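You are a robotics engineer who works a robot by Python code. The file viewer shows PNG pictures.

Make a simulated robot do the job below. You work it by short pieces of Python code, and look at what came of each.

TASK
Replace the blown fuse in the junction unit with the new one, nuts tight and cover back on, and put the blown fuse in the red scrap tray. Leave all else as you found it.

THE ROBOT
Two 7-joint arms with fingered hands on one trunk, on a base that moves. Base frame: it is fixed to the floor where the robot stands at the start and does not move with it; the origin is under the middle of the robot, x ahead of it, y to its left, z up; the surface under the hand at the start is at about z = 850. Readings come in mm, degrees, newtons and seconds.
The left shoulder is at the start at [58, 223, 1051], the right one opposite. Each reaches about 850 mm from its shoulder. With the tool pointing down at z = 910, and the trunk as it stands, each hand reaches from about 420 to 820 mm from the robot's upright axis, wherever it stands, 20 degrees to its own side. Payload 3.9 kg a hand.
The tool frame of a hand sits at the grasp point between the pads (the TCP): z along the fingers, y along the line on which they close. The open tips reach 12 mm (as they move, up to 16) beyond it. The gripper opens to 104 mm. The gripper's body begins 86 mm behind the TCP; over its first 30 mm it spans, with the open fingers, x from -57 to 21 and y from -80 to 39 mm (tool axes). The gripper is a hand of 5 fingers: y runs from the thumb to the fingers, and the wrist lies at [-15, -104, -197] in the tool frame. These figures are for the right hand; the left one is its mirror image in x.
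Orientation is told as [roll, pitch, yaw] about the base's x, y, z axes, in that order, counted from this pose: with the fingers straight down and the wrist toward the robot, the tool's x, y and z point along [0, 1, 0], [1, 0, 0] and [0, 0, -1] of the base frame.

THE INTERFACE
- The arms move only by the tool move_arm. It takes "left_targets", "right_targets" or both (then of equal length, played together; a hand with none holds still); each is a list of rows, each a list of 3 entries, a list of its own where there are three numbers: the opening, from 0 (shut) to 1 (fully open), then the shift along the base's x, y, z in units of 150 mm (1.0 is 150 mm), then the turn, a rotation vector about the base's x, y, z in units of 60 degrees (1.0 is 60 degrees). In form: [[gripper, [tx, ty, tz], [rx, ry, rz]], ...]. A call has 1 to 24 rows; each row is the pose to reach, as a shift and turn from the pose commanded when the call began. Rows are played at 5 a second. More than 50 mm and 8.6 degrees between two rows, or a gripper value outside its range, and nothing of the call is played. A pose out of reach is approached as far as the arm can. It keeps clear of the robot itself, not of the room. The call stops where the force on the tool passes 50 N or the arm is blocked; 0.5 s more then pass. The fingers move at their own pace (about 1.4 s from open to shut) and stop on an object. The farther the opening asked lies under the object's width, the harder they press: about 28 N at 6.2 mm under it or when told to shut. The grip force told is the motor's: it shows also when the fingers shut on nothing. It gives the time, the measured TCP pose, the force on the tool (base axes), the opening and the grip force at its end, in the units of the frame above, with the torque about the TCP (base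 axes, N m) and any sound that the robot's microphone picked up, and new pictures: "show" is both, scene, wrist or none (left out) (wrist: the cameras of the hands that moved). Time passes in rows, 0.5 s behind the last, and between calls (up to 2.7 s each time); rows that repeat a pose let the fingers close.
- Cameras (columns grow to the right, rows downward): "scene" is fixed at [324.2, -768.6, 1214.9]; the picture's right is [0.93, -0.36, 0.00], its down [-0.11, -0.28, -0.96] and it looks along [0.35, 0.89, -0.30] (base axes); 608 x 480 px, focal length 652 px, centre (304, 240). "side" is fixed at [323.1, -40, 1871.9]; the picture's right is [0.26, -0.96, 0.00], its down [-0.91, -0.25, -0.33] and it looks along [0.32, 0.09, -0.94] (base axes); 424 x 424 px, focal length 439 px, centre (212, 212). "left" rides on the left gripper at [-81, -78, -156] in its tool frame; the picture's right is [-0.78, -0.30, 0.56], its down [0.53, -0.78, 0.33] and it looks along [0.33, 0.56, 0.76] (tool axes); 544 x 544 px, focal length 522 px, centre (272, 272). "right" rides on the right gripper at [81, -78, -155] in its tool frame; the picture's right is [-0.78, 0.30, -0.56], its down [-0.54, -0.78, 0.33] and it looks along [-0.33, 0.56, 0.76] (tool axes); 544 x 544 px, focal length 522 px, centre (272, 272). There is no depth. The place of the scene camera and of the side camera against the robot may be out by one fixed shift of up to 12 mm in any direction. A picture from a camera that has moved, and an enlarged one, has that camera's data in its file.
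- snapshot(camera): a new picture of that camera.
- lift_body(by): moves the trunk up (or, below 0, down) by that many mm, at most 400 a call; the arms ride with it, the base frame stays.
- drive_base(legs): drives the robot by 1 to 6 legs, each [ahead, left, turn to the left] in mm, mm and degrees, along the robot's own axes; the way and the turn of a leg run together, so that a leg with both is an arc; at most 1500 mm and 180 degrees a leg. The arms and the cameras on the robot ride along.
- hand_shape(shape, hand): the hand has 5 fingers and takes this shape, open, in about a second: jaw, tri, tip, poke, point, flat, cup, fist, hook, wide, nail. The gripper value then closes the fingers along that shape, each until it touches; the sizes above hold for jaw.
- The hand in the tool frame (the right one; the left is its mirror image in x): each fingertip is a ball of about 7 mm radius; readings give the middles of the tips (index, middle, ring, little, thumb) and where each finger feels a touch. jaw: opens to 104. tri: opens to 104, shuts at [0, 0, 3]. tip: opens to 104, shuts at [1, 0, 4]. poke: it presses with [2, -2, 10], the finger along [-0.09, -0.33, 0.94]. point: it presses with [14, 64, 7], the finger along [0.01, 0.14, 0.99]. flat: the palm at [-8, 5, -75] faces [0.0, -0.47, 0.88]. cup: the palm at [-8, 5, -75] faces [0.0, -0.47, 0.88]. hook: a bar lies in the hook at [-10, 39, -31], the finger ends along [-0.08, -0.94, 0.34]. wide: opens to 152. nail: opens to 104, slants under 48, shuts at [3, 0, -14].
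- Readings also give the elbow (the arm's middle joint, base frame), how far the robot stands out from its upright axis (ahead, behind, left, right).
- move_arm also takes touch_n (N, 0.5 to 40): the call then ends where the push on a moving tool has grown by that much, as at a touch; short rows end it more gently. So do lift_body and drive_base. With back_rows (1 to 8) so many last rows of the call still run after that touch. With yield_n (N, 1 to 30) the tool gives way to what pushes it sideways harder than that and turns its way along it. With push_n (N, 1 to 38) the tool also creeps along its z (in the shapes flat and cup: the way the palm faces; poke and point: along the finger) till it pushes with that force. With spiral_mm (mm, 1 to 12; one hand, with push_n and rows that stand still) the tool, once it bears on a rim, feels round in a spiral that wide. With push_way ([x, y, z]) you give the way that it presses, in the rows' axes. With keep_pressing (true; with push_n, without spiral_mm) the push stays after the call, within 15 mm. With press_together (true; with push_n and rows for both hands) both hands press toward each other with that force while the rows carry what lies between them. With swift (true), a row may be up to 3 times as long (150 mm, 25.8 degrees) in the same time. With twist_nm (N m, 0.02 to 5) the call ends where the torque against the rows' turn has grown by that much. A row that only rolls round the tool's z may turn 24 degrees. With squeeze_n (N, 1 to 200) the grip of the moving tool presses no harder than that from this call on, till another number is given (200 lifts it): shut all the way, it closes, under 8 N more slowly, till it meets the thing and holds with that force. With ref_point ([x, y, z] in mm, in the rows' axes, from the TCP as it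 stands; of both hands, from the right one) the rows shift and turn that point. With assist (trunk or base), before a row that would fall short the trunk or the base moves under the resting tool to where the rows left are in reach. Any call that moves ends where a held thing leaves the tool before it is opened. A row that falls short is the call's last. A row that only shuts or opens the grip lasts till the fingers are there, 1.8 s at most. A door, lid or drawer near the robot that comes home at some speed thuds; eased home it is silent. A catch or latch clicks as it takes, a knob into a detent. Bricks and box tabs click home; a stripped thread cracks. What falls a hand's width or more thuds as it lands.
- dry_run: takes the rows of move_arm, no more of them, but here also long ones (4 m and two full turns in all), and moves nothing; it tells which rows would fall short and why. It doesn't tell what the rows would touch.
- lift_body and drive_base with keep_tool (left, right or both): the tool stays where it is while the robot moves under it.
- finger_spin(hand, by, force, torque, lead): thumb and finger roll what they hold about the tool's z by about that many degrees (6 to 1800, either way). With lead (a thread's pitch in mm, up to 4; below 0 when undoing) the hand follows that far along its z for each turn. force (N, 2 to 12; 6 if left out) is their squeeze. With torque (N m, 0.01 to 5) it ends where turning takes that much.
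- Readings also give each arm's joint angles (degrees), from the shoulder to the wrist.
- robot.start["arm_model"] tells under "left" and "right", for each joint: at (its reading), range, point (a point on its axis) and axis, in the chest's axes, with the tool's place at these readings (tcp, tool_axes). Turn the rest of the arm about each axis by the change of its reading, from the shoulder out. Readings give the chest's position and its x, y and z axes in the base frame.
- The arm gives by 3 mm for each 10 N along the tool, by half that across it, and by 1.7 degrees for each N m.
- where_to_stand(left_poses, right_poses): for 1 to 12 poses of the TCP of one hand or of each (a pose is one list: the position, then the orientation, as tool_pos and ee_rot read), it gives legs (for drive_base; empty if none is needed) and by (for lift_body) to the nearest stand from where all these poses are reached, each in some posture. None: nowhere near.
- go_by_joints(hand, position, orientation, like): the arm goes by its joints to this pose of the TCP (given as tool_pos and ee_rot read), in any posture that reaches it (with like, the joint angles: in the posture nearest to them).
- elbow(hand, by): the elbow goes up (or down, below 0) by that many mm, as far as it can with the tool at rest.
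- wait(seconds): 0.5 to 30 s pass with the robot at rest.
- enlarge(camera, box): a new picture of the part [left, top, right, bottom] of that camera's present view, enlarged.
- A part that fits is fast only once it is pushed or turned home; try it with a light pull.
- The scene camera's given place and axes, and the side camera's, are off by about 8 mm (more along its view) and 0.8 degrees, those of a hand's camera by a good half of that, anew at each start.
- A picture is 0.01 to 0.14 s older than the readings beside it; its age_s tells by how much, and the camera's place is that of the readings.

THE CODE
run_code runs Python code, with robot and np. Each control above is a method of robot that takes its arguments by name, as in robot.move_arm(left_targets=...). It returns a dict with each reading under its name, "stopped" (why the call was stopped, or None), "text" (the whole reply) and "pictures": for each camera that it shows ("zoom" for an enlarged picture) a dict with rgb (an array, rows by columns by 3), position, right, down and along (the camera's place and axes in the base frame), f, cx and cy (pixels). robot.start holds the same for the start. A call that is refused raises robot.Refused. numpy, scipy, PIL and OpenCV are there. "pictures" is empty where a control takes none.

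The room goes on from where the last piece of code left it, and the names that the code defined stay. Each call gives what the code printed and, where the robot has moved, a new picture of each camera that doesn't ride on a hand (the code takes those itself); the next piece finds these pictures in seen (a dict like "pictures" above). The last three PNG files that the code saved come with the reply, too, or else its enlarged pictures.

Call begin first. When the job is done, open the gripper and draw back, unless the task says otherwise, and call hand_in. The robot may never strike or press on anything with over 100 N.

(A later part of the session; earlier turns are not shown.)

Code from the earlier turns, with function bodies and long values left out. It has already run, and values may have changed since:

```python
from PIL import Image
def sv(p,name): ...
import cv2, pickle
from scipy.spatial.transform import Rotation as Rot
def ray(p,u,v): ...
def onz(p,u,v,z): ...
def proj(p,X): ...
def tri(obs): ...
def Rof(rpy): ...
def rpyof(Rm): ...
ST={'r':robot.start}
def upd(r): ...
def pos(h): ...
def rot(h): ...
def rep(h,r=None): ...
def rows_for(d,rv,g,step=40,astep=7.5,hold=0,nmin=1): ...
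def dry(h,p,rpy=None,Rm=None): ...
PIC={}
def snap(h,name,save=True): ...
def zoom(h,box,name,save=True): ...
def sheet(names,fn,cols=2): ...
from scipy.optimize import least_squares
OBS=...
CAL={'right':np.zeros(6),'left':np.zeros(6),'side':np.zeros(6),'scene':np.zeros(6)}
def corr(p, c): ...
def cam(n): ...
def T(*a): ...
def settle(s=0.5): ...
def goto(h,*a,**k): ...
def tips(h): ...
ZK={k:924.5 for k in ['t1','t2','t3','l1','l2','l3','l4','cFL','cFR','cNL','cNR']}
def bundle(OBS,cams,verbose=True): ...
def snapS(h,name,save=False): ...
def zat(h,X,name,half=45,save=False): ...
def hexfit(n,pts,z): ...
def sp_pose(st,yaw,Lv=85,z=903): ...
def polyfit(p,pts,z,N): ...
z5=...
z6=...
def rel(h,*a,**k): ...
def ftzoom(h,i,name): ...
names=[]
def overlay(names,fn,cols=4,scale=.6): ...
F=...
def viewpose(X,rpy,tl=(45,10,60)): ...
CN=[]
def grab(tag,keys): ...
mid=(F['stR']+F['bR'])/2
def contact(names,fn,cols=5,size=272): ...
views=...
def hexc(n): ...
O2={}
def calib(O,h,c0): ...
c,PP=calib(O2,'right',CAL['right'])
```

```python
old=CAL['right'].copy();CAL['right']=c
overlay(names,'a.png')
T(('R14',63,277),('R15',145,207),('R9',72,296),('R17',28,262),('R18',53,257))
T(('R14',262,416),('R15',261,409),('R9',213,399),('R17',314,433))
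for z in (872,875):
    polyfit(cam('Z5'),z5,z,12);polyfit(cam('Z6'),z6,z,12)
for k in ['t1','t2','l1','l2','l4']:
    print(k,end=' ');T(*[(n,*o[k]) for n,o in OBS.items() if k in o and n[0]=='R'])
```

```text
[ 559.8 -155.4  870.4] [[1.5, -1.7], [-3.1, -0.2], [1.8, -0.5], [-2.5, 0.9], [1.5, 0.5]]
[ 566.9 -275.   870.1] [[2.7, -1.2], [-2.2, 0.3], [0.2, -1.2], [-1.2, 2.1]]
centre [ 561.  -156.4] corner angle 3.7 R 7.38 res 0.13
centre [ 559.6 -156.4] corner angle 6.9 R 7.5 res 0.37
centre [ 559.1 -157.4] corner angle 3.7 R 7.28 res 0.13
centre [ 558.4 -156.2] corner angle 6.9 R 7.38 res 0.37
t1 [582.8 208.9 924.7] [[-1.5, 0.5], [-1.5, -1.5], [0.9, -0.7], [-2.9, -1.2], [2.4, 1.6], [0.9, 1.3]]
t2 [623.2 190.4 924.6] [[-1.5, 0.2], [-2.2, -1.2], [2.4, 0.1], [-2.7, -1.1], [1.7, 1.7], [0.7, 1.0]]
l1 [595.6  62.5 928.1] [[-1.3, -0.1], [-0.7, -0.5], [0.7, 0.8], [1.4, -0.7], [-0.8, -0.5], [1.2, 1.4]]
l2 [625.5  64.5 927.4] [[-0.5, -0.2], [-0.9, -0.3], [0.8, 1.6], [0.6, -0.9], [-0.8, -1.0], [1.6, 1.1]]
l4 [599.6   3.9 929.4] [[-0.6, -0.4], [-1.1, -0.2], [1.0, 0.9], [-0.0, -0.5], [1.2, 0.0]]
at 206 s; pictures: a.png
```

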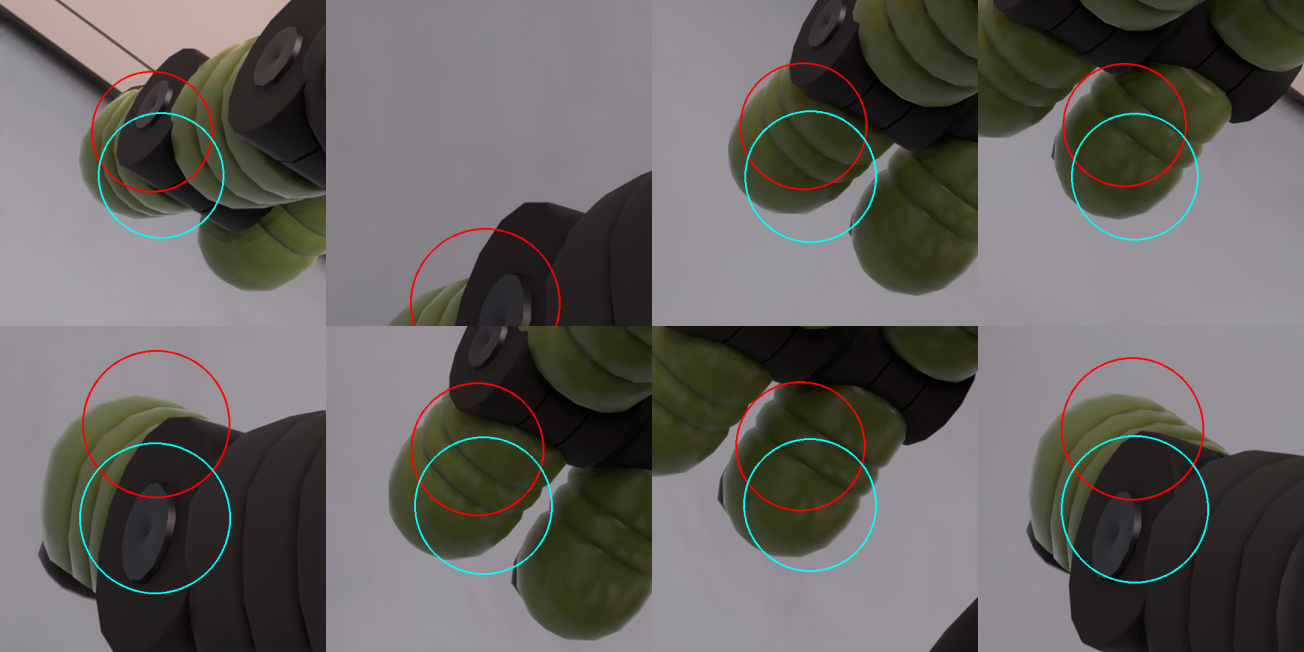

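```python
FT={'FR95_0':(143,153),'FR60_0':(139,150),'FR60_1':(138,157),'FR25_0':(129,166),'FR25_1':(133,166)}
FT={k:np.array(v)/0.6 for k,v in FT.items()}
OA={n:dict(o) for n,o in OBS.items() if PIC[n]['h']=='right'};OA.update(O2)
OA['R17']=dict(ring=(28,262),n13=(314,433));OA['R18']=dict(ring=(53,257))
def calib2(OA,c0,useft=True,usef=False,show=False):
    keys=sorted({k for o in OA.values() for k in o if sum(k in oo for oo in OA.values())>=2})
    X0=np.array([tri([(corr(PIC[n],c0),*o[k]) for n,o in OA.items() if k in o])[0] for k in keys])
    ims=list(OA)
    def res(x,show=False):
        X=x[9:9+3*len(keys)].reshape(-1,3);E=x[9+3*len(keys):].reshape(-1,6);out=[]
        for j,(n,o) in enumerate(OA.items()):
            p=PIC[n];q=corr(p,x[:6]);q['f']=q['f']*(1+x[6]/100)
            if p['f']>1000: q['cx']=q['cx'];
            Rr=Rot.from_rotvec(np.radians(E[j,3:])).as_matrix()
            ks=[k for k in o if k in keys];Xk=X[[keys.index(k) for k in ks]]
            Xk=(Xk-p['tp']-E[j,:3])@Rr+p['tp']
            e=(proj(q,Xk)-np.array([o[k] for k in ks]))/(3 if p['f']>1000 else .8)
            out.append(e.ravel());out.append(E[j]/(np.array([.4,.4,.4,.12,.12,.12])*(1 if p.get('settled') else 2)))
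            if show:print(n,np.abs(e).max().round(1),np.round(E[j],2).tolist())
        for n,uv in FT.items():
            q=corr(PIC[n],x[:6]);q['f']=q['f']*(1+x[6]/100);e=(proj(q,PIC[n]['tipw'])-uv)
            if show:print(n,e)
            out.append(e/(10 if useft else 1e4))
        out.append(x[:6]/np.array([4,4,6,.5,.5,.5]));out.append([x[6]/(1 if usef else .001),x[8]])
        out.append([(X[keys.index(k),2]-x[7])/.3 for k in ZK if k in keys])
        out.append([(X[keys.index('stL'),2]-X[keys.index('stR'),2])/.2,(X[keys.index('bL'),2]-X[keys.index('bR'),2])/.2])
        return np.concatenate(out)
    s=least_squares(res,np.r_[c0,0,925,0,X0.ravel(),np.zeros(6*len(ims))],loss='soft_l1',f_scale=2);res(s.x,show)
    print('cost',s.cost,np.round(s.x[:8],2).tolist())
    PP={k:s.x[9+3*i:12+3*i] for i,k in enumerate(keys)}
    for k in ['stL','stR','bL','bR','ring','n13','hL','hR']:print(' ',k,PP[k])
    return s.x[:6],PP
ca,Pa=calib2(OA,c,False);cb,Pb=calib2(OA,c,True,show=True)
```

```text
cost 101.1193173584482 [-1.49, -3.35, 6.52, 0.5, 0.22, -0.11, 0.0, 925.63]
  stL [574.3 165.6 911.3]
  stR [583.1  53.8 911.2]
  bL [641.6 170.6 900.2]
  bR [650.   58.8 900.2]
  ring [ 560.  -155.2  870.2]
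  n13 [ 567.4 -275.2  869.3]
  hL [770.9 378.9 865.5]
  hR [788.5 266.8 866.4]
R2 1.0 [-0.26, -0.22, -0.04, 0.01, 0.0, 0.02]
R3 1.1 [-0.14, 0.78, 0.78, 0.16, -0.01, -0.06]
R4 1.2 [0.45, -0.26, -0.11, -0.1, -0.03, 0.04]
R5 2.8 [0.39, 0.09, 0.51, 0.14, -0.09, -0.01]
R6 2.0 [-0.46, 1.09, 0.01, 0.08, -0.3, 0.03]
R7 1.3 [0.46, -0.62, -0.12, -0.01, -0.21, -0.13]
R8 0.6 [0.49, -0.27, 0.23, 0.03, -0.07, 0.01]
R0 0.3 [-0.54, 0.22, -0.19, 0.06, 0.14, -0.01]
R1 0.2 [0.26, 0.04, 0.09, 0.01, -0.07, -0.0]
R9 0.9 [0.3, -0.45, -0.14, -0.1, -0.07, -0.05]
R10 4.4 [1.67, -0.13, 0.45, -0.04, -0.07, -0.07]
R11 1.4 [0.62, -0.07, 0.32, -0.03, -0.02, 0.01]
R12 0.7 [0.31, -0.24, 0.15, -0.03, -0.04, -0.04]
R13 1.4 [0.34, 0.5, 0.04, -0.01, 0.0, 0.01]
Z1 0.3 [-0.27, 0.05, -0.16, -0.01, 0.03, 0.02]
Z2 1.3 [-0.25, -1.02, -0.42, -0.07, 0.05, -0.04]
Z3 0.5 [-0.02, -0.4, 0.13, -0.02, -0.0, -0.01]
Z4 1.6 [-1.29, -0.45, -1.14, -0.06, 0.09, 0.01]
R14 1.8 [0.59, -0.2, 0.42, -0.04, -0.08, -0.01]
R15 1.0 [-1.09, 0.17, -0.38, -0.03, 0.12, 0.15]
K0bR 0.4 [-0.28, -0.22, -0.05, -0.03, 0.05, -0.01]
K1bR 0.3 [0.18, -0.15, 0.09, -0.01, -0.03, -0.03]
K2bR 0.3 [0.19, -0.01, 0.08, 0.01, -0.03, -0.01]
K3bR 0.3 [0.21, 0.0, 0.09, 0.01, -0.03, -0.02]
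K4bR 0.5 [-0.24, 0.32, 0.02, 0.03, 0.02, 0.04]
K5bR 0.3 [-0.04, -0.26, 0.05, -0.04, 0.0, -0.01]
K6bR 0.3 [0.12, -0.29, 0.04, -0.04, -0.02, -0.01]
K7bR 0.3 [0.13, 0.14, 0.15, 0.04, -0.03, -0.0]
K8bR 0.5 [-0.43, -0.06, -0.28, -0.04, 0.05, 0.04]
K9bR 0.6 [-0.82, 0.08, -0.13, 0.0, 0.11, 0.04]
M0bR 0.9 [1.12, -0.77, 0.48, -0.05, -0.06, -0.01]
M1bR 0.4 [0.06, 0.55, -0.08, 0.03, -0.0, 0.01]
M2bR 0.9 [-0.63, 0.32, -0.29, 0.04, 0.06, 0.0]
M2bL 0.8 [-0.89, 0.0, -0.28, -0.05, 0.07, 0.11]
M3bL 0.6 [0.78, -0.12, 0.31, -0.01, -0.05, -0.0]
M4bL 0.9 [1.7, 0.07, 0.25, 0.01, -0.06, -0.0]
M5bL 0.2 [0.08, 0.18, 0.03, 0.01, -0.01, -0.0]
M6bR 0.2 [-0.11, 0.1, -0.09, 0.01, 0.01, -0.01]
M7bR 0.2 [0.02, 0.1, -0.06, 0.01, 0.0, 0.01]
M8bR 0.6 [0.41, 0.19, 0.0, 0.02, -0.04, 0.05]
M8bL 0.1 [0.03, -0.07, 0.04, -0.01, -0.0, -0.0]
M9bL 0.9 [-0.87, 0.48, -0.13, 0.04, 0.06, 0.02]
K0stR 0.1 [-0.04, -0.07, 0.01, -0.01, 0.01, 0.0]
K9stR 0.4 [-0.21, 0.39, -0.11, 0.05, 0.02, -0.01]
M2stR 0.5 [-0.51, 0.31, -0.13, 0.03, 0.03, -0.03]
R17 0.4 [-0.3, 0.36, -0.17, 0.01, 0.01, -0.0]
R18 0.5 [0.25, -0.24, 0.1, 0.01, -0.0, -0.03]
FR95_0 [ 8.3 28. ]
FR60_0 [11.4 32.3]
FR60_1 [10.9 20.3]
FR25_0 [26.3  8.4]
FR25_1 [20.8  6.4]
cost 125.40382961727894 [0.49, -2.33, 5.88, 0.6, 0.06, 0.04, 0.0, 926.8]
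  stL [574.3 164.5 912.5]
  stR [582.7  53.  912.5]
  bL [641.7 169.6 901. ]
  bR [650.   57.8 901. ]
  ring [ 559.9 -156.2  871. ]
  n13 [ 567.  -276.1  870.4]
  hL [771.4 378.4 866.5]
  hR [789.  266.2 867.1]
at 206 s; pictures: none, as the robot has not moved
```

```python
CAL['right']=cb
goto('right',[580,-100,980],[0,0,4])
SPY=3.6
SPR=np.array([559.9,-156.2]);SPG=SPR+85*np.array([np.sin(np.radians(SPY)),-np.cos(np.radians(SPY))])
goto('right',[*SPG,910],[0,0,SPY],g=0.33)
goto('right',[*SPG,873],[0,0,SPY],step=8,touch_n=4,hold=1)
def fine(h,p,rpy=None,Rm=None,tol=.6,n=4):
    for i in range(n):
        settle()
        e=np.array(p)-pos(h)
        Rt=Rof(rpy) if rpy is not None else (Rm if Rm is not None else rot(h))
        rv=np.degrees(Rot.from_matrix(Rt@rot(h).T).as_rotvec())
        if np.abs(e).max()<tol and np.abs(rv).max()<.5: break
        rel(h,e*(.7 if i else 1),rv*(.7 if i else 1),quiet=True)
    settle();rep(h)
fine('right',[*SPG,873],[0,0,SPY])
snapS('right','R19',True);print(tips('right'))
p=cam('R19')
```

```text
right t 210.9 pos [578.5, -102.0, 980.8] rot [-0.1, -0.1, 3.8] F [-0.1, -0.3, 0.1] M [-0.02, 0.0, 0.03] w 96.6 g 0.0 stop None
right t 213.7 pos [565.9, -240.3, 909.4] rot [0.2, -0.2, 3.8] F [0.0, 0.1, 0.1] M [0.03, 0.02, 0.0] w 32.5 g 0.2 stop None
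right t 216.1 pos [564.4, -241.5, 873.3] rot [0.3, 0.0, 3.4] F [0.2, 0.8, -0.6] M [0.0, -0.01, -0.02] w 33.5 g 0.1 stop None
right t 221.2 pos [565.5, -241.2, 872.3] rot [-0.1, -0.2, 3.5] F [0.2, -0.6, -0.8] M [0.01, 0.02, -0.01] w 33.5 g 0.1 stop None
[[ 589.4 -231.9  868.2]
 [ 589.9 -248.7  869.1]
 [ 560.6 -266.6  927.5]
 [ 560.4 -278.2  934.9]
 [ 540.8 -241.9  868.9]]
at 222 s; pictures: scene, side, R19.png
```

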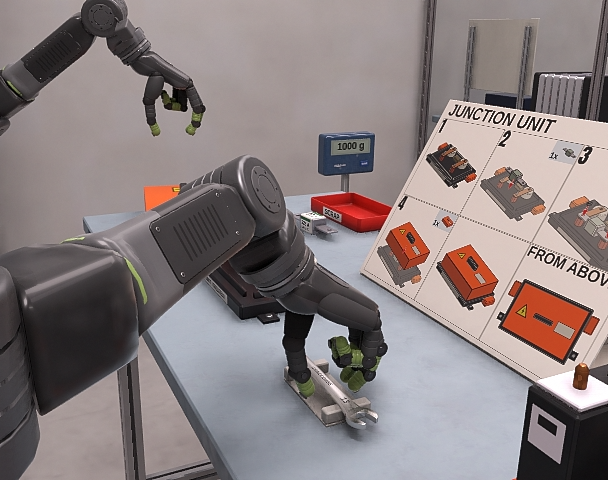

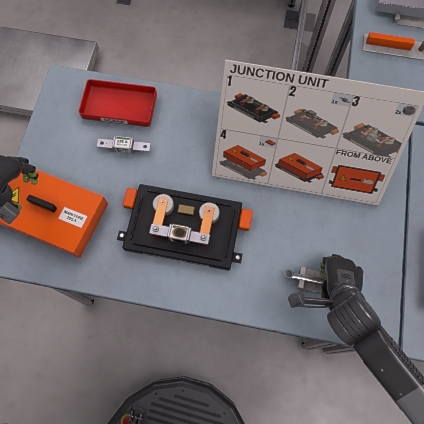

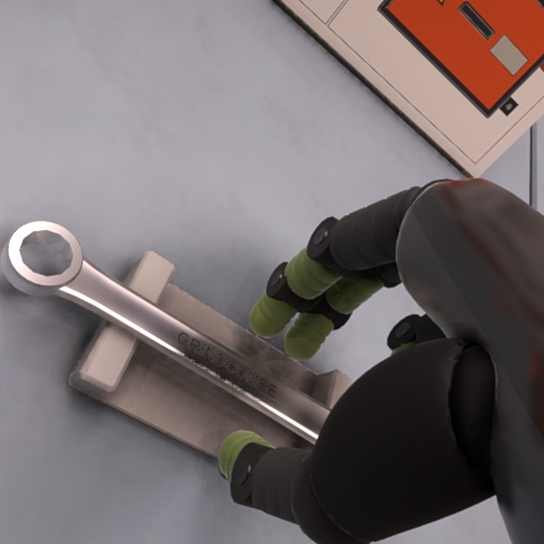

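```python
def hs(h):
    r=ST['r'];print('  tips',r[h+'_fingertips'],'\n  touch',r.get(h+'_touch'))
rel('right',g=0.0,hold=2,squeeze_n=7);hs('right');snap('right','a1',False)
rel('right',g=0.0,hold=3,squeeze_n=20);hs('right');snap('right','a2',False)
SP0=(pos('right'),rot('right'))
sheet(['a1','a2'],'a.png');zoom('scene',[265,315,405,435],'b')
```

```text
right t 224.7 pos [566.0, -241.3, 872.4] rot [-0.1, -0.3, 3.5] F [-0.1, 0.0, 1.4] M [-0.01, -0.01, -0.01] w 6.8 g 6.9 stop None
  tips [[8.1, 9.6, 4.2], [-9.2, 9.4, 4.3], [-25.0, -6.1, -64.6], [-35.0, -7.0, -69.8], [-0.8, -14.9, 3.1]] 
  touch [[8.4, 4.3, 3.8], [-9.0, 4.1, 3.8], None, None, [-1.0, -10.2, 4.1]]
right t 225.6 pos [565.9, -242.2, 872.8] rot [-0.1, -0.2, 3.2] F [-0.1, -1.0, 1.4] M [-0.02, -0.01, 0.01] w 4.9 g 20.0 stop None
  tips [[9.2, 8.9, 4.3], [-5.1, 7.9, 4.5], [-25.0, -4.0, -64.7], [-36.9, -6.3, -70.0], [1.1, -15.3, 3.1]] 
  touch [[8.7, 3.7, 3.7], [-5.7, 3.3, 4.3], None, None, [1.2, -9.4, 3.7]]
at 226 s; pictures: scene, side, a.png, b.png
```

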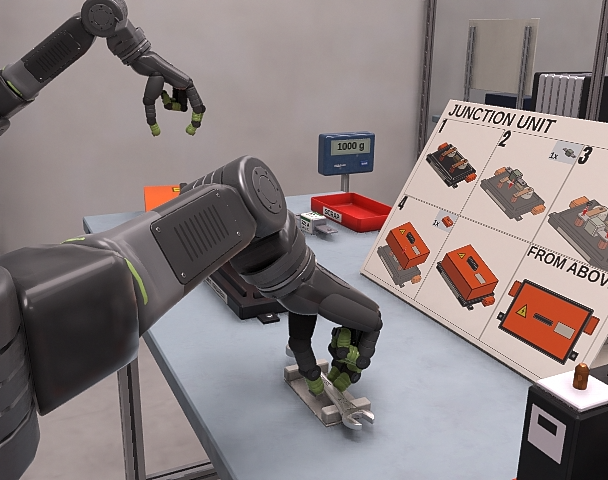

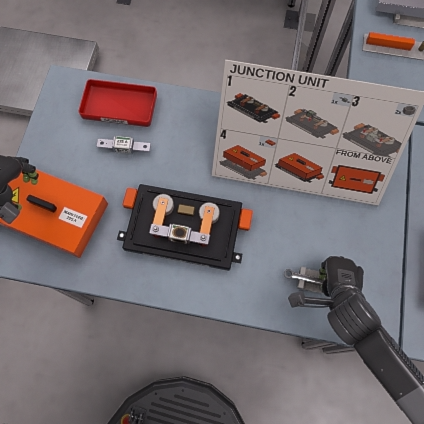

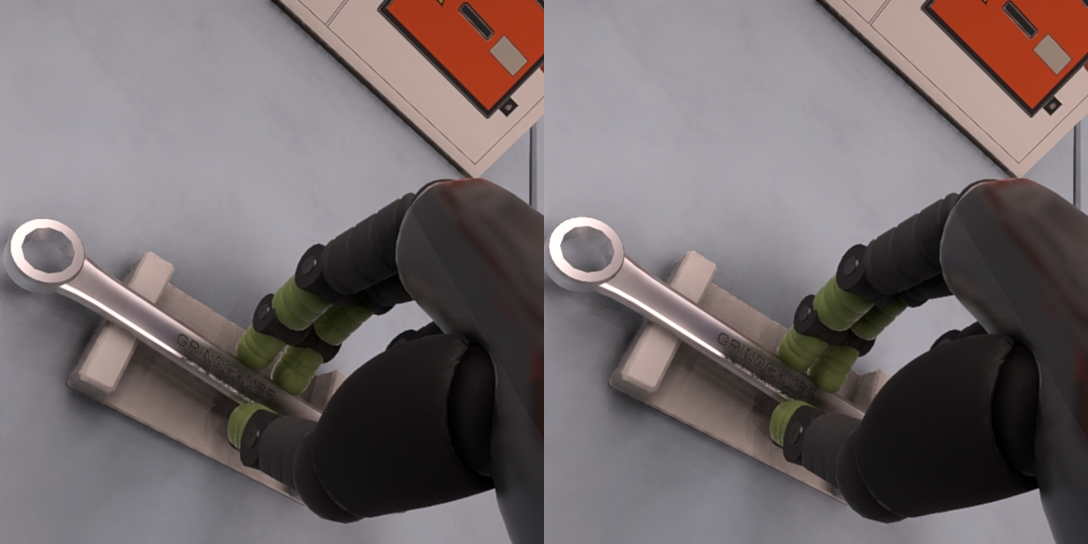

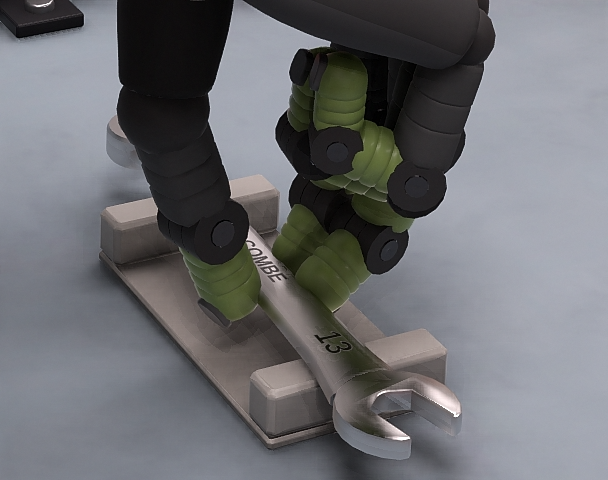

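```python
rel('right',[0,0,15],step=4,hold=1);hs('right');snap('right','a1',False)
settle(3);hs('right');snap('right','a2',False)
settle(4);hs('right');snap('right','a3',False);rep('right')
sheet(['a1','a2','a3'],'a.png',3);zoom('scene',[265,305,405,425],'b')
```

```text
right t 226.8 pos [564.9, -242.9, 886.5] rot [-0.1, -0.1, 3.4] F [-0.2, 0.6, -0.2] M [0.02, -0.01, -0.02] w 5.3 g 19.9 stop None
  tips [[7.2, 8.2, 3.5], [-6.8, 8.1, 3.8], [-25.0, -4.0, -64.7], [-37.1, -4.5, -70.4], [1.1, -15.3, 3.1]] 
  touch [[7.6, 4.4, 3.8], [-6.8, 3.1, 4.4], None, None, [0.8, -10.5, 4.4]]
  tips [[8.0, 6.6, 4.3], [-6.8, 8.1, 3.8], [-25.0, -4.0, -64.7], [-37.1, -4.5, -70.4], [-3.3, -15.5, 3.0]] 
  touch [[8.2, 2.9, 2.6], [-7.9, 4.7, 4.4], None, None, [-2.8, -10.4, 2.8]]
  tips [[9.2, 8.6, 4.6], [-7.1, 7.2, 3.0], [-25.0, -4.0, -64.7], [-37.1, -4.5, -70.4], [1.0, -14.2, 3.6]] 
  touch [[9.1, 3.9, 3.5], [-7.2, 2.5, 2.7], None, None, [-0.3, -10.0, 2.6]]
right t 233.8 pos [564.9, -242.9, 886.5] rot [-0.1, -0.1, 3.4] F [-1.2, 0.3, -0.5] M [0.0, 0.01, -0.01] w 4.6 g 20.1 stop None
at 234 s; pictures: scene, side, a.png, b.png
```

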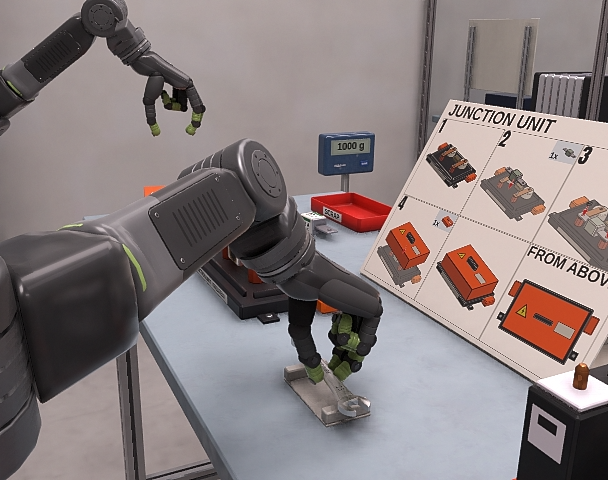

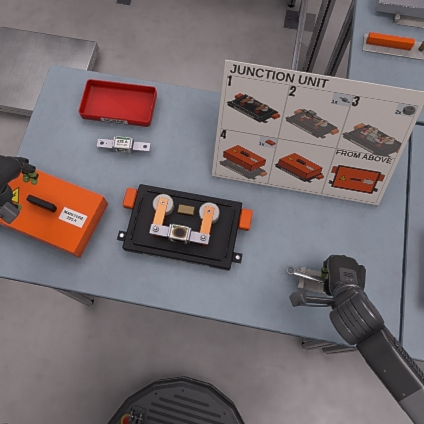

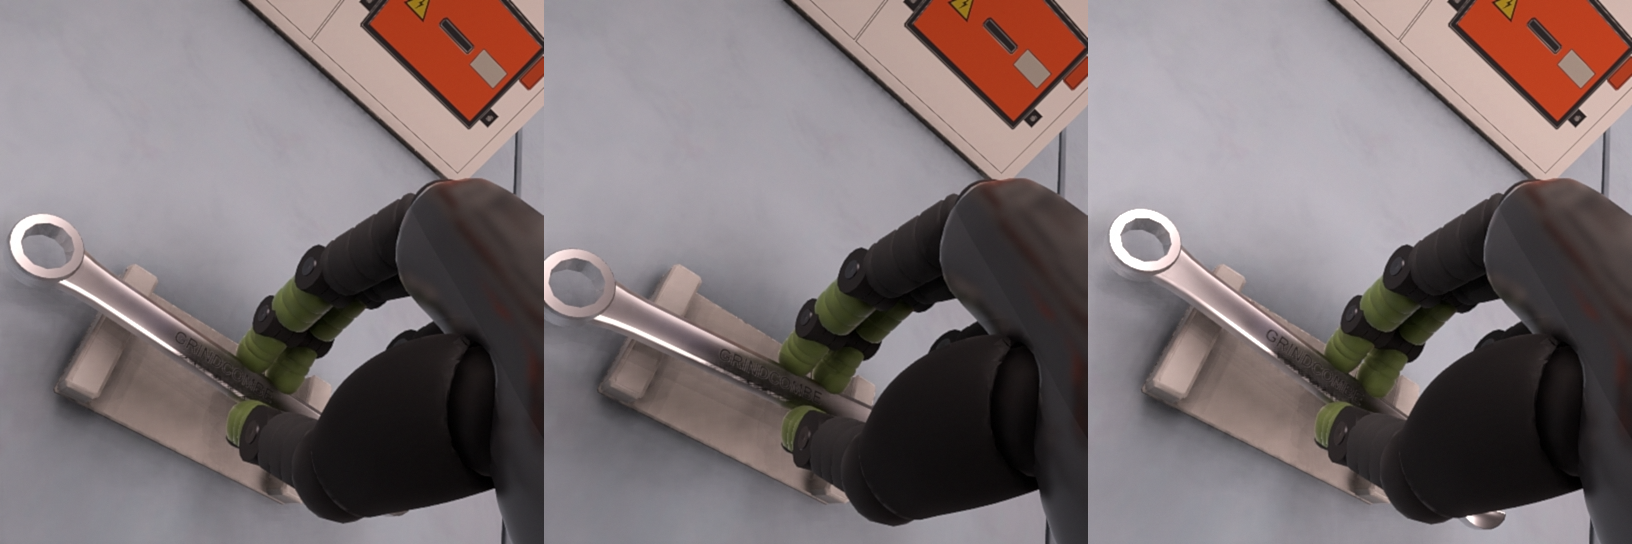

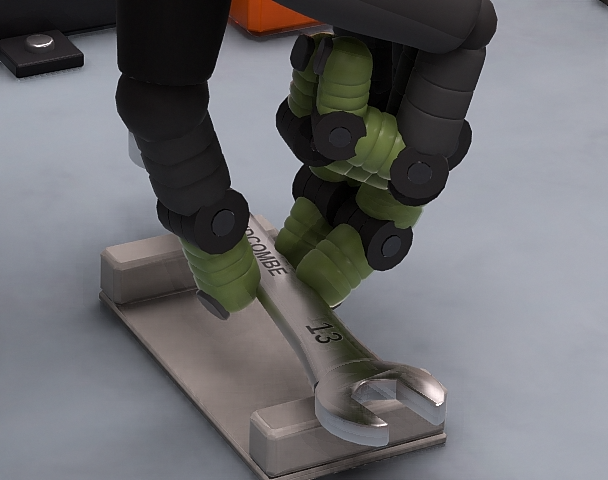

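```python
def watch(h,n,dt=1.0,box=(0,150,200,350)):
    ims=[]
    for i in range(n):
        settle(dt);r=ST['r'];f=np.array(r[h+'_fingertips'])
        print(r['t'],f[[0,1,4]].ravel().tolist(),r[h+'_grip_width'],r[h+'_grasp_force'])
        ims.append(snap(h,'tmp',False)['rgb'][box[1]:box[3],box[0]:box[2]])
    return np.hstack(ims)
rel('right',g=0.0,hold=1,squeeze_n=12);A=watch('right',6)
rel('right',g=0.0,hold=1,squeeze_n=7);B=watch('right',6)
Image.fromarray(np.vstack([A,B])).save('a.png')
```

```text
right t 234.7 pos [565.0, -242.9, 886.5] rot [-0.1, -0.1, 3.4] F [-0.2, -0.3, -0.4] M [-0.02, -0.01, -0.01] w 6.4 g 12.2 stop None
235.7 [9.1, 11.3, 4.3, -7.4, 7.8, 3.0, 0.8, -16.0, 3.0] 6.3 12.0
236.7 [9.1, 11.3, 4.3, -8.9, 7.4, 4.5, 0.8, -16.0, 3.0] 6.6 12.5
237.7 [9.1, 11.3, 4.3, -8.9, 7.4, 4.5, 0.8, -16.0, 3.0] 6.6 12.0
238.7 [9.1, 11.3, 4.3, -8.9, 7.4, 4.5, 0.8, -16.0, 3.0] 6.6 11.4
239.7 [9.1, 11.3, 4.3, -8.9, 7.4, 4.5, 0.2, -14.9, 3.0] 6.4 11.9
240.7 [9.1, 11.3, 4.3, -8.9, 7.4, 4.5, 0.2, -14.9, 3.0] 6.4 12.1
right t 241.6 pos [565.0, -242.9, 886.4] rot [-0.1, -0.1, 3.4] F [-0.1, 0.3, -1.4] M [-0.01, 0.0, 0.01] w 7.3 g 7.3 stop None
242.6 [9.0, 10.5, 5.0, -9.6, 7.8, 3.8, 0.2, -16.1, 3.9] 6.1 7.0
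243.6 [9.0, 10.5, 5.0, -9.6, 7.8, 3.8, 0.2, -16.1, 3.9] 6.1 7.2
244.6 [9.0, 10.5, 5.0, -9.6, 7.8, 3.8, 0.2, -16.1, 3.9] 6.1 7.2
245.6 [9.0, 10.5, 5.0, -8.4, 8.2, 3.7, 0.8, -15.5, 3.5] 5.1 6.6
246.6 [9.0, 10.5, 5.0, -8.4, 8.2, 3.7, 0.8, -15.5, 3.5] 4.7 6.8
247.6 [9.0, 10.5, 5.0, -8.4, 8.2, 3.7, 0.8, -15.5, 3.5] 4.7 6.9
at 248 s; pictures: scene, side, a.png
```

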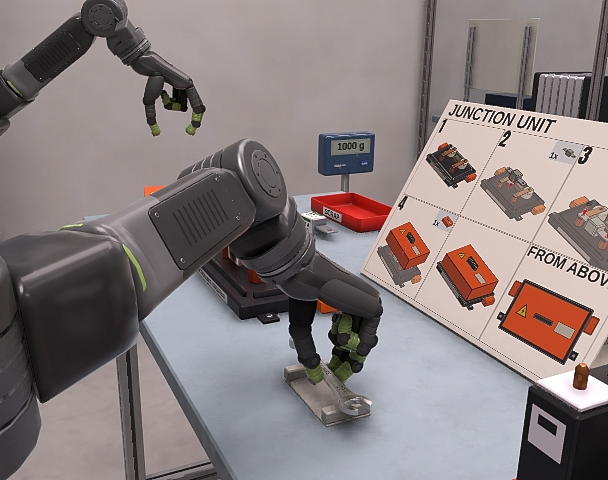

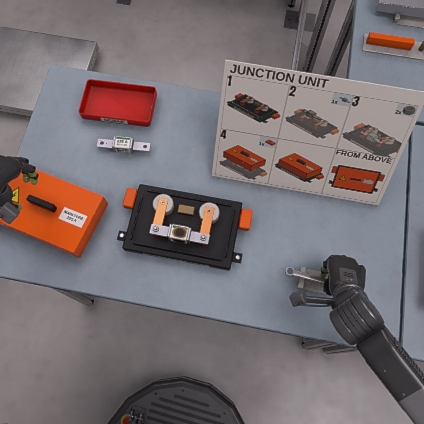

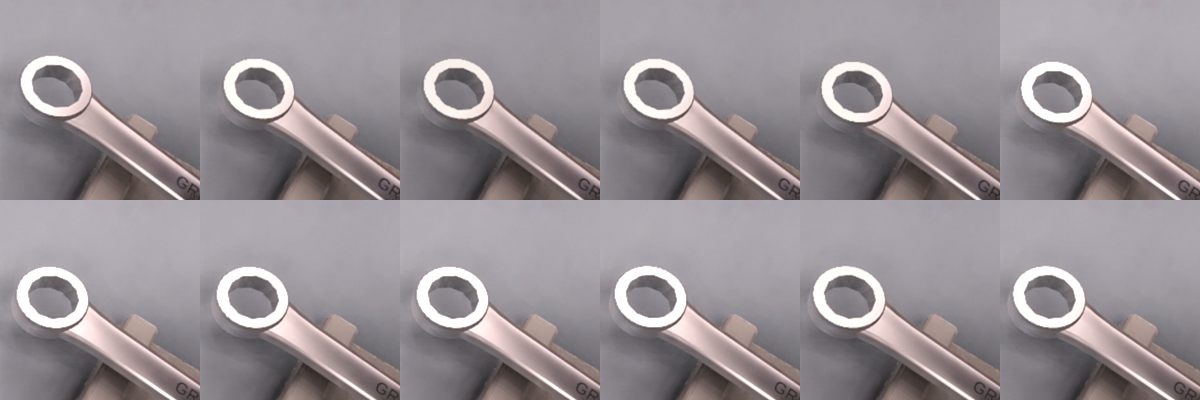

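```python
from scipy.ndimage import map_coordinates
from scipy.optimize import minimize
def ring_model(Ri,Ro,n=5):
    a=np.radians(np.arange(13)*30);V=np.c_[np.cos(a),np.sin(a)]*Ri
    pts=[];nr=[]
    for i in range(12):
        for t in (np.arange(n)+.5)/n:
            pts.append(V[i]*(1-t)+V[i+1]*t);m=(a[i]+a[i+1])/2;nr.append([np.cos(m),np.sin(m)])
    for t in np.radians(np.arange(0,360,6)):
        if abs(np.degrees(t)-270)>35:
            pts.append([Ro*np.cos(t),Ro*np.sin(t)]);nr.append([np.cos(t),np.sin(t)])
    return np.c_[pts,np.zeros(len(pts))],np.c_[nr,np.zeros(len(nr))]
def edgefit(p,model,x0,free=None,sigs=(8,4,2),prior=None):
    # x: centre (3), euler xyz deg (3), world frame
    g=p['rgb'].astype(np.float32).mean(2);g=np.log(g+20);x=np.array(x0,float)
    free=np.arange(len(x)) if free is None else np.array(free)
    for s in sigs:
        b=cv2.GaussianBlur(g,(0,0),1.2);gx=cv2.Sobel(b,cv2.CV_32F,1,0)/8;gy=cv2.Sobel(b,cv2.CV_32F,0,1)/8
        m=np.hypot(gx,gy)+1e-6;w=np.minimum(m,.03)/m**2
        J=[cv2.GaussianBlur(v*w,(0,0),s) for v in (gx*gx,gx*gy,gy*gy)]
        def cost(y):
            z=x.copy();z[free]=y
            Pm,Nm=model(z);Rm=Rot.from_euler('xyz',z[3:6],degrees=True).as_matrix()
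            X=z[:3]+Pm@Rm.T;Tm=np.c_[-Nm[:,1],Nm[:,0],Nm[:,2]]@Rm.T
            uv=proj(p,X);t=proj(p,X+.1*Tm)-uv;t/=np.linalg.norm(t,axis=1)[:,None];nx,ny=t[:,1],-t[:,0]
            v=[map_coordinates(j,[uv[:,1]-.5,uv[:,0]-.5],order=1) for j in J]
            return -(v[0]*nx*nx+2*v[1]*nx*ny+v[2]*ny*ny).mean()*100*s+(prior(z) if prior else 0)
        st=np.array([.5,.5,1,4,4,4,.2,.2])[:len(x)][free]*s/6
        sim=np.vstack([x[free],x[free]+np.diag(st)])
        r=minimize(cost,x[free],method='Nelder-Mead',options=dict(initial_simplex=sim,xatol=.005,fatol=1e-5,maxfev=2500));x[free]=r.x
    Pm,_=model(x);X=x[:3]+Pm@Rot.from_euler('xyz',x[3:6],degrees=True).as_matrix().T
    im=p['rgb'].copy()
    for u,v in proj(p,X): cv2.circle(im,(int(u),int(v)),2,(255,0,0),-1)
    return x,-r.fun,im
rm=lambda z: ring_model(z[6],z[7])
ims=[]
for n,c0 in (('Z5',(299,271)),('Z6',(290,295))):
    p=cam(n);x,sc,im=edgefit(p,rm,[*onz(p,*c0,873),0,0,3.6,7.45,10.2],free=[0,1,3,4,5,6,7]);print(np.round(x,2).tolist(),sc);ims.append(im)
rel('right',g=0.0,hold=1,squeeze_n=10);settle(1)
z=zoom('right',[0,190,110,300],'Z8',False);ims.append(z['rgb'])
Image.fromarray(np.hstack(ims)).save('a.png')
```

```text
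[561.49, -156.93, 873.0, 0.16, 1.54, 4.3, 7.5, 10.17] 5.464596186165056
[559.19, -157.44, 873.0, -0.12, 1.36, 3.56, 7.52, 10.15] 3.8235118131065224
right t 248.2 pos [565.0, -242.9, 886.5] rot [-0.1, -0.1, 3.4] F [-0.2, 0.7, -0.4] M [0.0, 0.03, 0.01] w 6.4 g 10.1 stop None
at 249 s; pictures: scene, side, a.png
```

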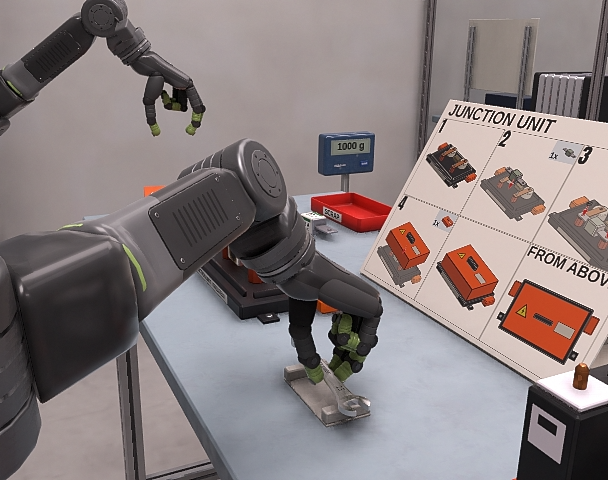

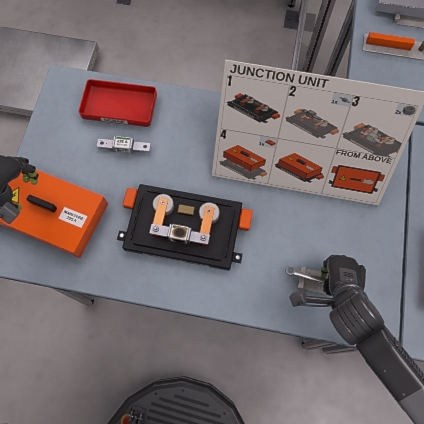

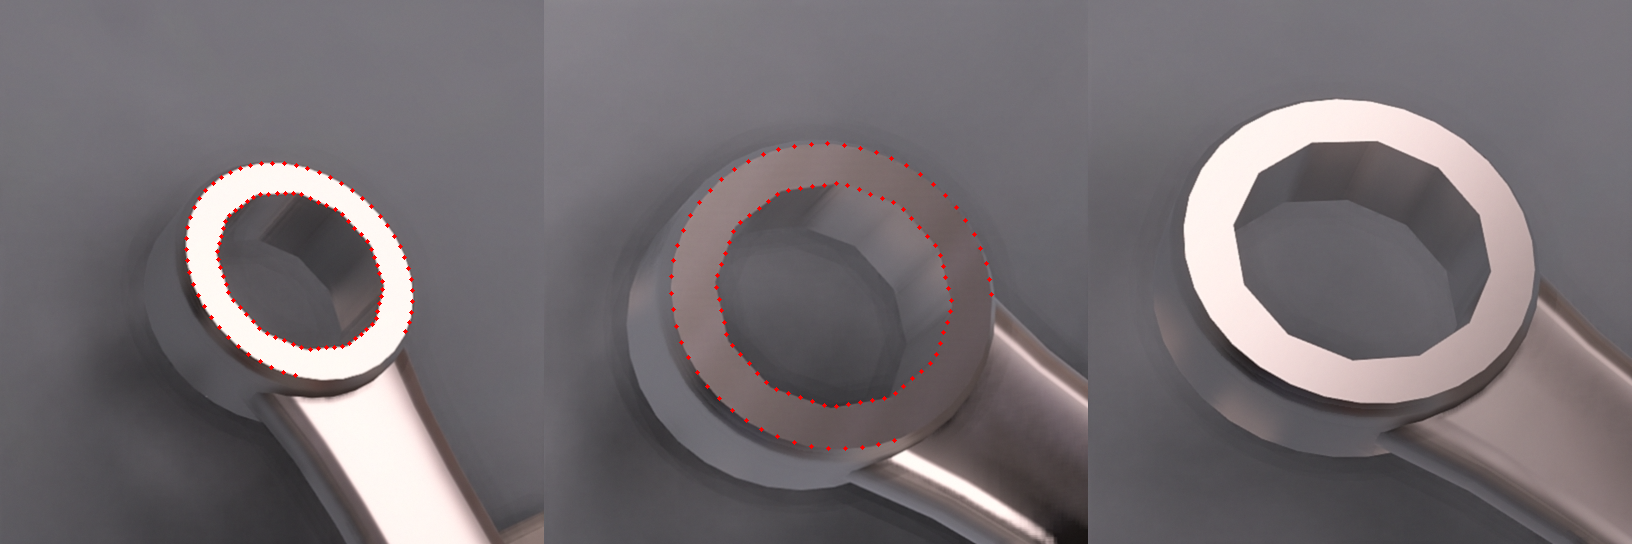

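```python
RM=ring_model(7.51,10.16);rm2=lambda z:RM
p=cam('Z8');x,sc,im=edgefit(p,rm2,[*onz(p,274,250,887),0,8,0],sigs=(14,8,4,2));print(np.round(x,2).tolist(),sc)
print('in tool',(x[:3]-p['tp'])@p['tR'])
Image.fromarray(im).save('a.png')
```

```text
[565.99, -158.19, 882.87, -2.02, -0.0, 28.02] 5.2830314658840445
in tool [84.5  6.1  3.4]
at 249 s; pictures: a.png
```

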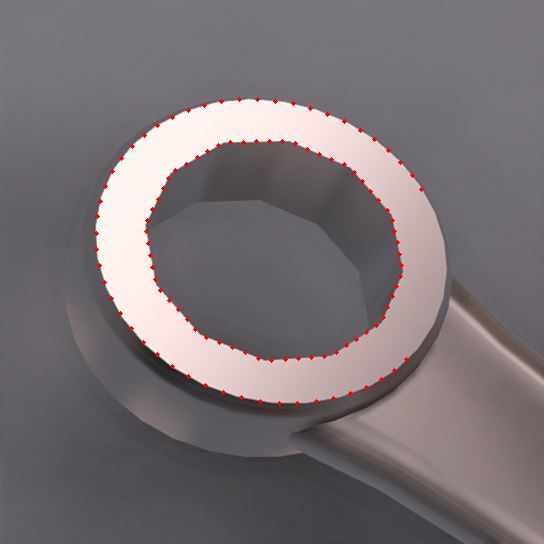

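```python
RG={'t':np.array([84.5,6.1,3.4]),'R':p['tR'].T@Rot.from_euler('xyz',[-2,0,-2],degrees=True).as_matrix()}
def eul(M): return Rot.from_matrix(M).as_euler('xyz',degrees=True)
def ringpose(name='ZR',half=62):
    settle()
    X=pos('right')+rot('right')@RG['t'];e=eul(rot('right')@RG['R'])
    z=zat('right',X,name,half=half);p=cam(name)
    best=None
    for dx,dy in ((0,0),(0,3),(0,-3),(0,6),(0,-6),(0,9),(0,-9)):
        d=rot('right')@np.array([dx,dy,0])
        x,sc,im=edgefit(p,rm2,[*(X+d),e[0],e[1],e[2]-np.degrees(dy/85)],sigs=(10,4,2))
        if best is None or sc>best[1]: best=(x,sc,im)
        if sc>3.2: break
    x,sc,im=best
    t=(x[:3]-p['tp'])@p['tR']
    M=Rot.from_euler('xyz',x[3:6],degrees=True).as_matrix()
    # pick the 30-degree branch that points the shank at the fingers
    v=p['tp']+p['tR']@np.array([0,-3,0])-x[:3]
    k=np.round((np.degrees(np.arctan2(v[1],v[0]))+90-eul(M)[2]+180)%360/30-6)
    M=M@Rot.from_euler('z',30*k,degrees=True).as_matrix()
    if sc>2: RG['t']=t;RG['R']=p['tR'].T@M
    print('ring',x[:3],'eul',eul(M),'score',round(sc,1),'in tool',t)
    RG['im']=im;return x[:3],M
def ring_to(X,yaw,tilt=True):
    Mt=Rot.from_euler('z',yaw,degrees=True).as_matrix()
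    if tilt: Rt=Mt@RG['R'].T
    else: Rt=Rot.from_euler('z',yaw-eul(rot('right')@RG['R'])[2],degrees=True).as_matrix()@rot('right')
    return np.array(X)-Rt@RG['t'],Rt
def hex_model(R,n=8):
    a=np.radians(np.arange(7)*60);V=np.c_[np.cos(a),np.sin(a)]*R;pts=[];nr=[]
    for i in range(6):
        for t in (np.arange(n)+.5)/n:
            pts.append(V[i]*(1-t)+V[i+1]*t);m=(a[i]+a[i+1])/2;nr.append([np.cos(m),np.sin(m)])
    return np.c_[pts,np.zeros(len(pts))],np.c_[nr,np.zeros(len(nr))]
rel('right',[0,0,60],step=15)
stR=np.array([582.7,53.2]);stL=np.array([574.3,164.7])
pt,Rt=ring_to([*stR,945],-19.7);print(pt,rpyof(Rt))
goto('right',pt,Rm=Rt,step=25,astep=4)
ringpose();zat('right',[*stR,908],'Z9');snap('right','R20',False)
Image.fromarray(np.hstack([RG['im'],PIC['Z9']['rgb'],PIC['R20']['rgb']])).save('a.png')
```

```text
right t 250.5 pos [564.9, -241.1, 947.2] rot [-0.1, -0.1, 3.3] F [-0.6, -0.2, -0.2] M [0.0, -0.01, -0.01] w 6.2 g 9.8 stop None
[555.9 -27.2 945.6] [  1.9  -0.3 -14.3]
right t 253.3 pos [556.6, -25.5, 944.5] rot [2.0, -0.1, -14.1] F [0.5, -1.5, -0.2] M [0.0, 0.01, 0.04] w 5.4 g 9.8 stop None
ring [582.5  54.3 943.1] eul [ -1.   -0.5 -19.3] score 5.1 in tool [83.8  6.   4.2]
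at 254 s; pictures: scene, side, a.png
```

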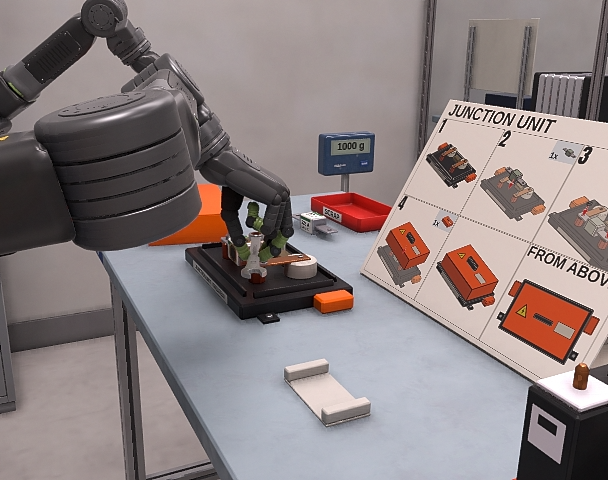

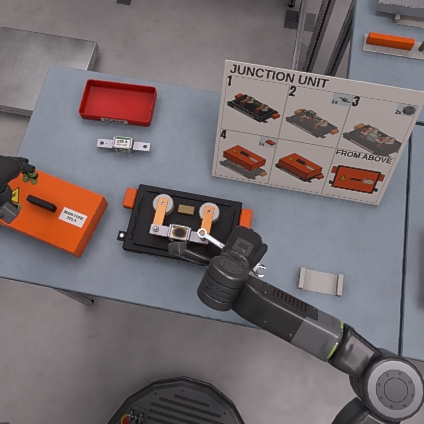

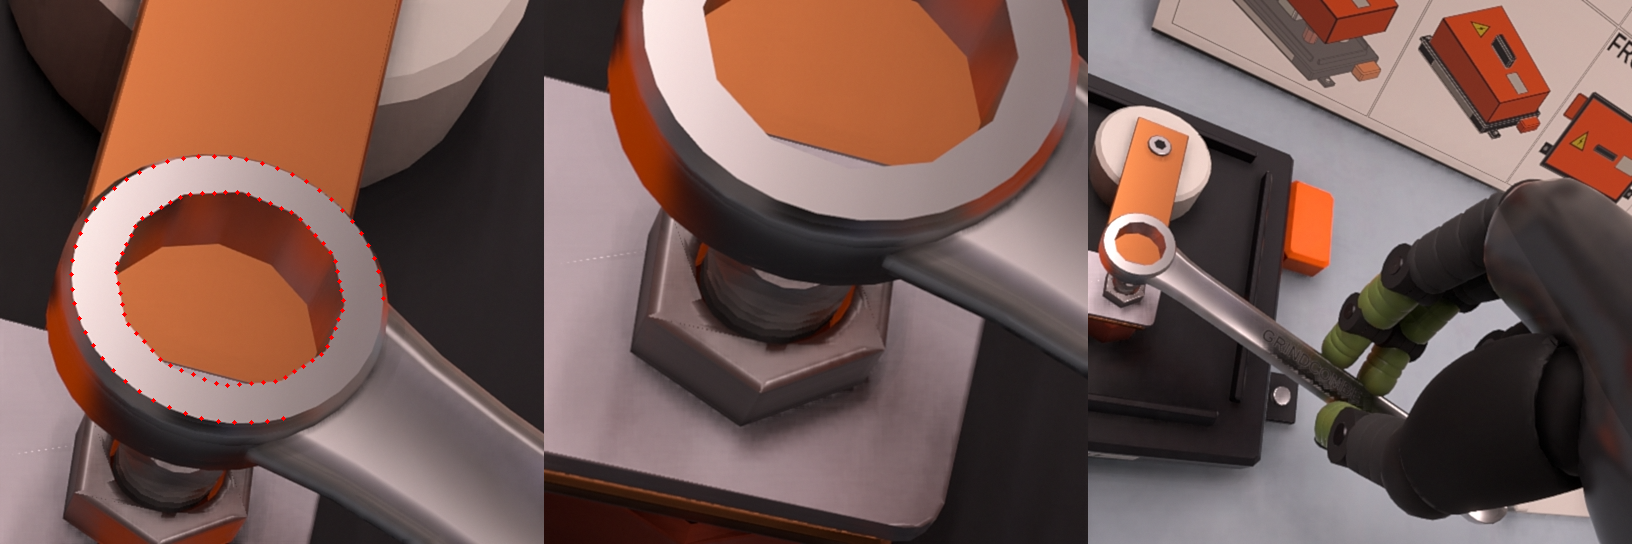

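```python
p=cam('Z9')
for z in (904,906):
    X=np.array([onz(p,u,v,z) for u,v in [(110,314),(220,389),(335,343)]]);print(X,X[0]+X[2]-X[1],np.linalg.norm(X[0]-X[2])/3**.5)
pt,Rt=ring_to([*stR,924],-19.7,False)
goto('right',pt,Rm=Rt,step=5,touch_n=2,hold=1)
ringpose();Image.fromarray(RG['im']).save('a.png');zoom('scene',[225,225,305,295],'b')
```

```text
[[580.1  57.7 904. ]
 [577.5  50.7 904. ]
 [582.4  45.3 904. ]] [585.   52.4 904. ] 7.281113553267914
[[579.3  57.8 906. ]
 [576.7  50.8 906. ]
 [581.6  45.5 906. ]] [584.1  52.5 906. ] 7.205957397082144
right t 255.6 pos [556.7, -29.2, 925.5] rot [1.9, -0.2, -14.5] F [-0.5, 0.6, -0.3] M [-0.03, 0.01, -0.02] w 5.3 g 10.3 stop None
ring [582.   52.2 924.8] eul [ -0.9  -0.6 -19.6] score 5.1 in tool [85.3  4.2  3.4]
at 256 s; pictures: scene, side, a.png, b.png
```

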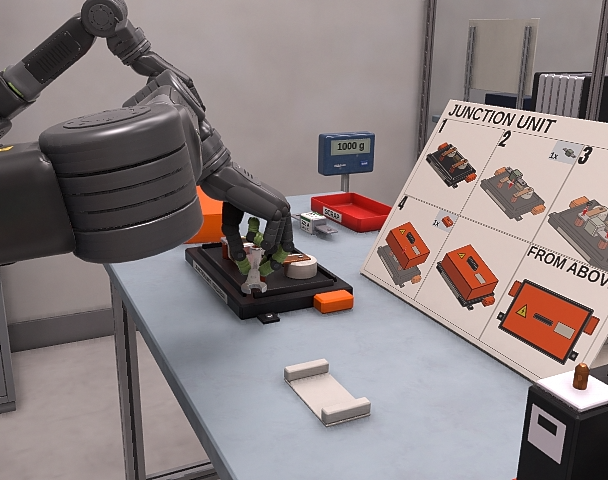

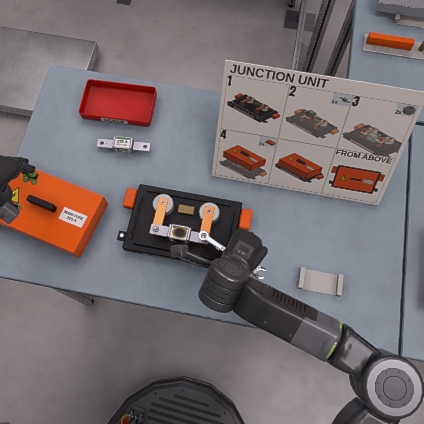

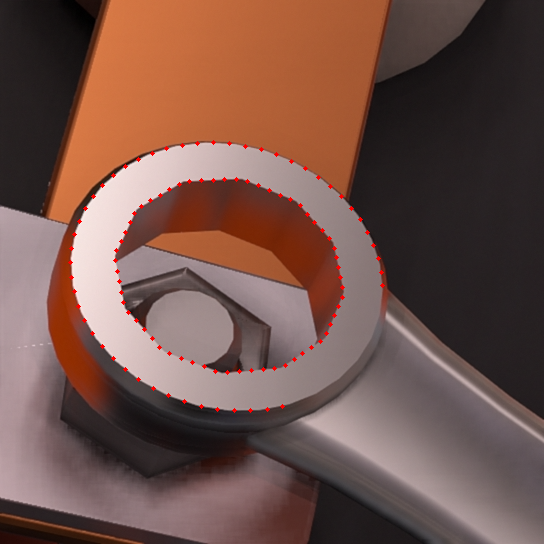

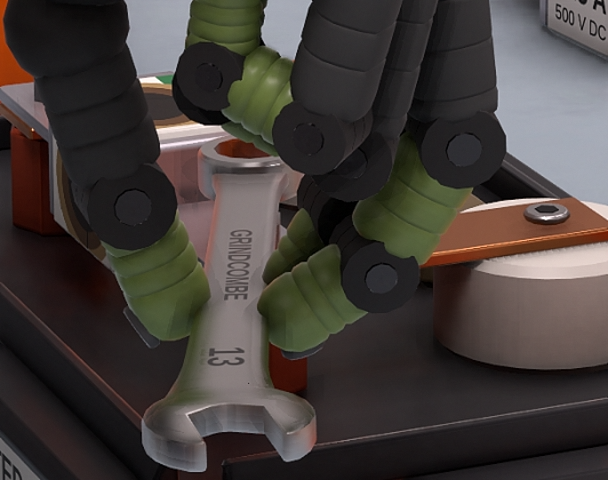

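```python
p=cam('ZR')
print(onz(p,190,328,912.5))
for z in (904,906):
    a,b=onz(p,185,270,z),onz(p,270,328,z);print(a,b,np.linalg.norm(a-b), a-7.3*np.array([np.cos(np.radians(10.3)),np.sin(np.radians(10.3)),0]))
def ring_move(X,yaw=None,**k):
    c=pos('right')+rot('right')@RG['t'];y0=eul(rot('right')@RG['R'])[2]
    dy=0 if yaw is None else yaw-y0
    return rel('right',np.array(X)-c,[0,0,dy],ref_point=list(c-pos('right')),**k)
ring_move([583.6,52.8,917],-19.7,step=2,touch_n=1.5,hold=1)
ringpose();Image.fromarray(RG['im']).save('a.png')
```

```text
[582.8  53.  912.5]
[591.4  54.2 904. ] [588.9  47.  904. ] 7.627401596813288 [584.2  52.9 904. ]
[590.4  54.3 906. ] [587.9  47.1 906. ] 7.540695088844755 [583.2  53.  906. ]
right t 257.4 pos [556.2, -28.3, 919.1] rot [1.8, -0.1, -14.4] F [1.0, -0.1, -1.0] M [0.03, 0.0, 0.02] w 7.6 g 9.5 stop None
ring [585.   52.7 918.9] eul [  0.2   2.1 -20.5] score 4.7 in tool [85.4  7.8  2.8]
at 258 s; pictures: scene, side, a.png
```

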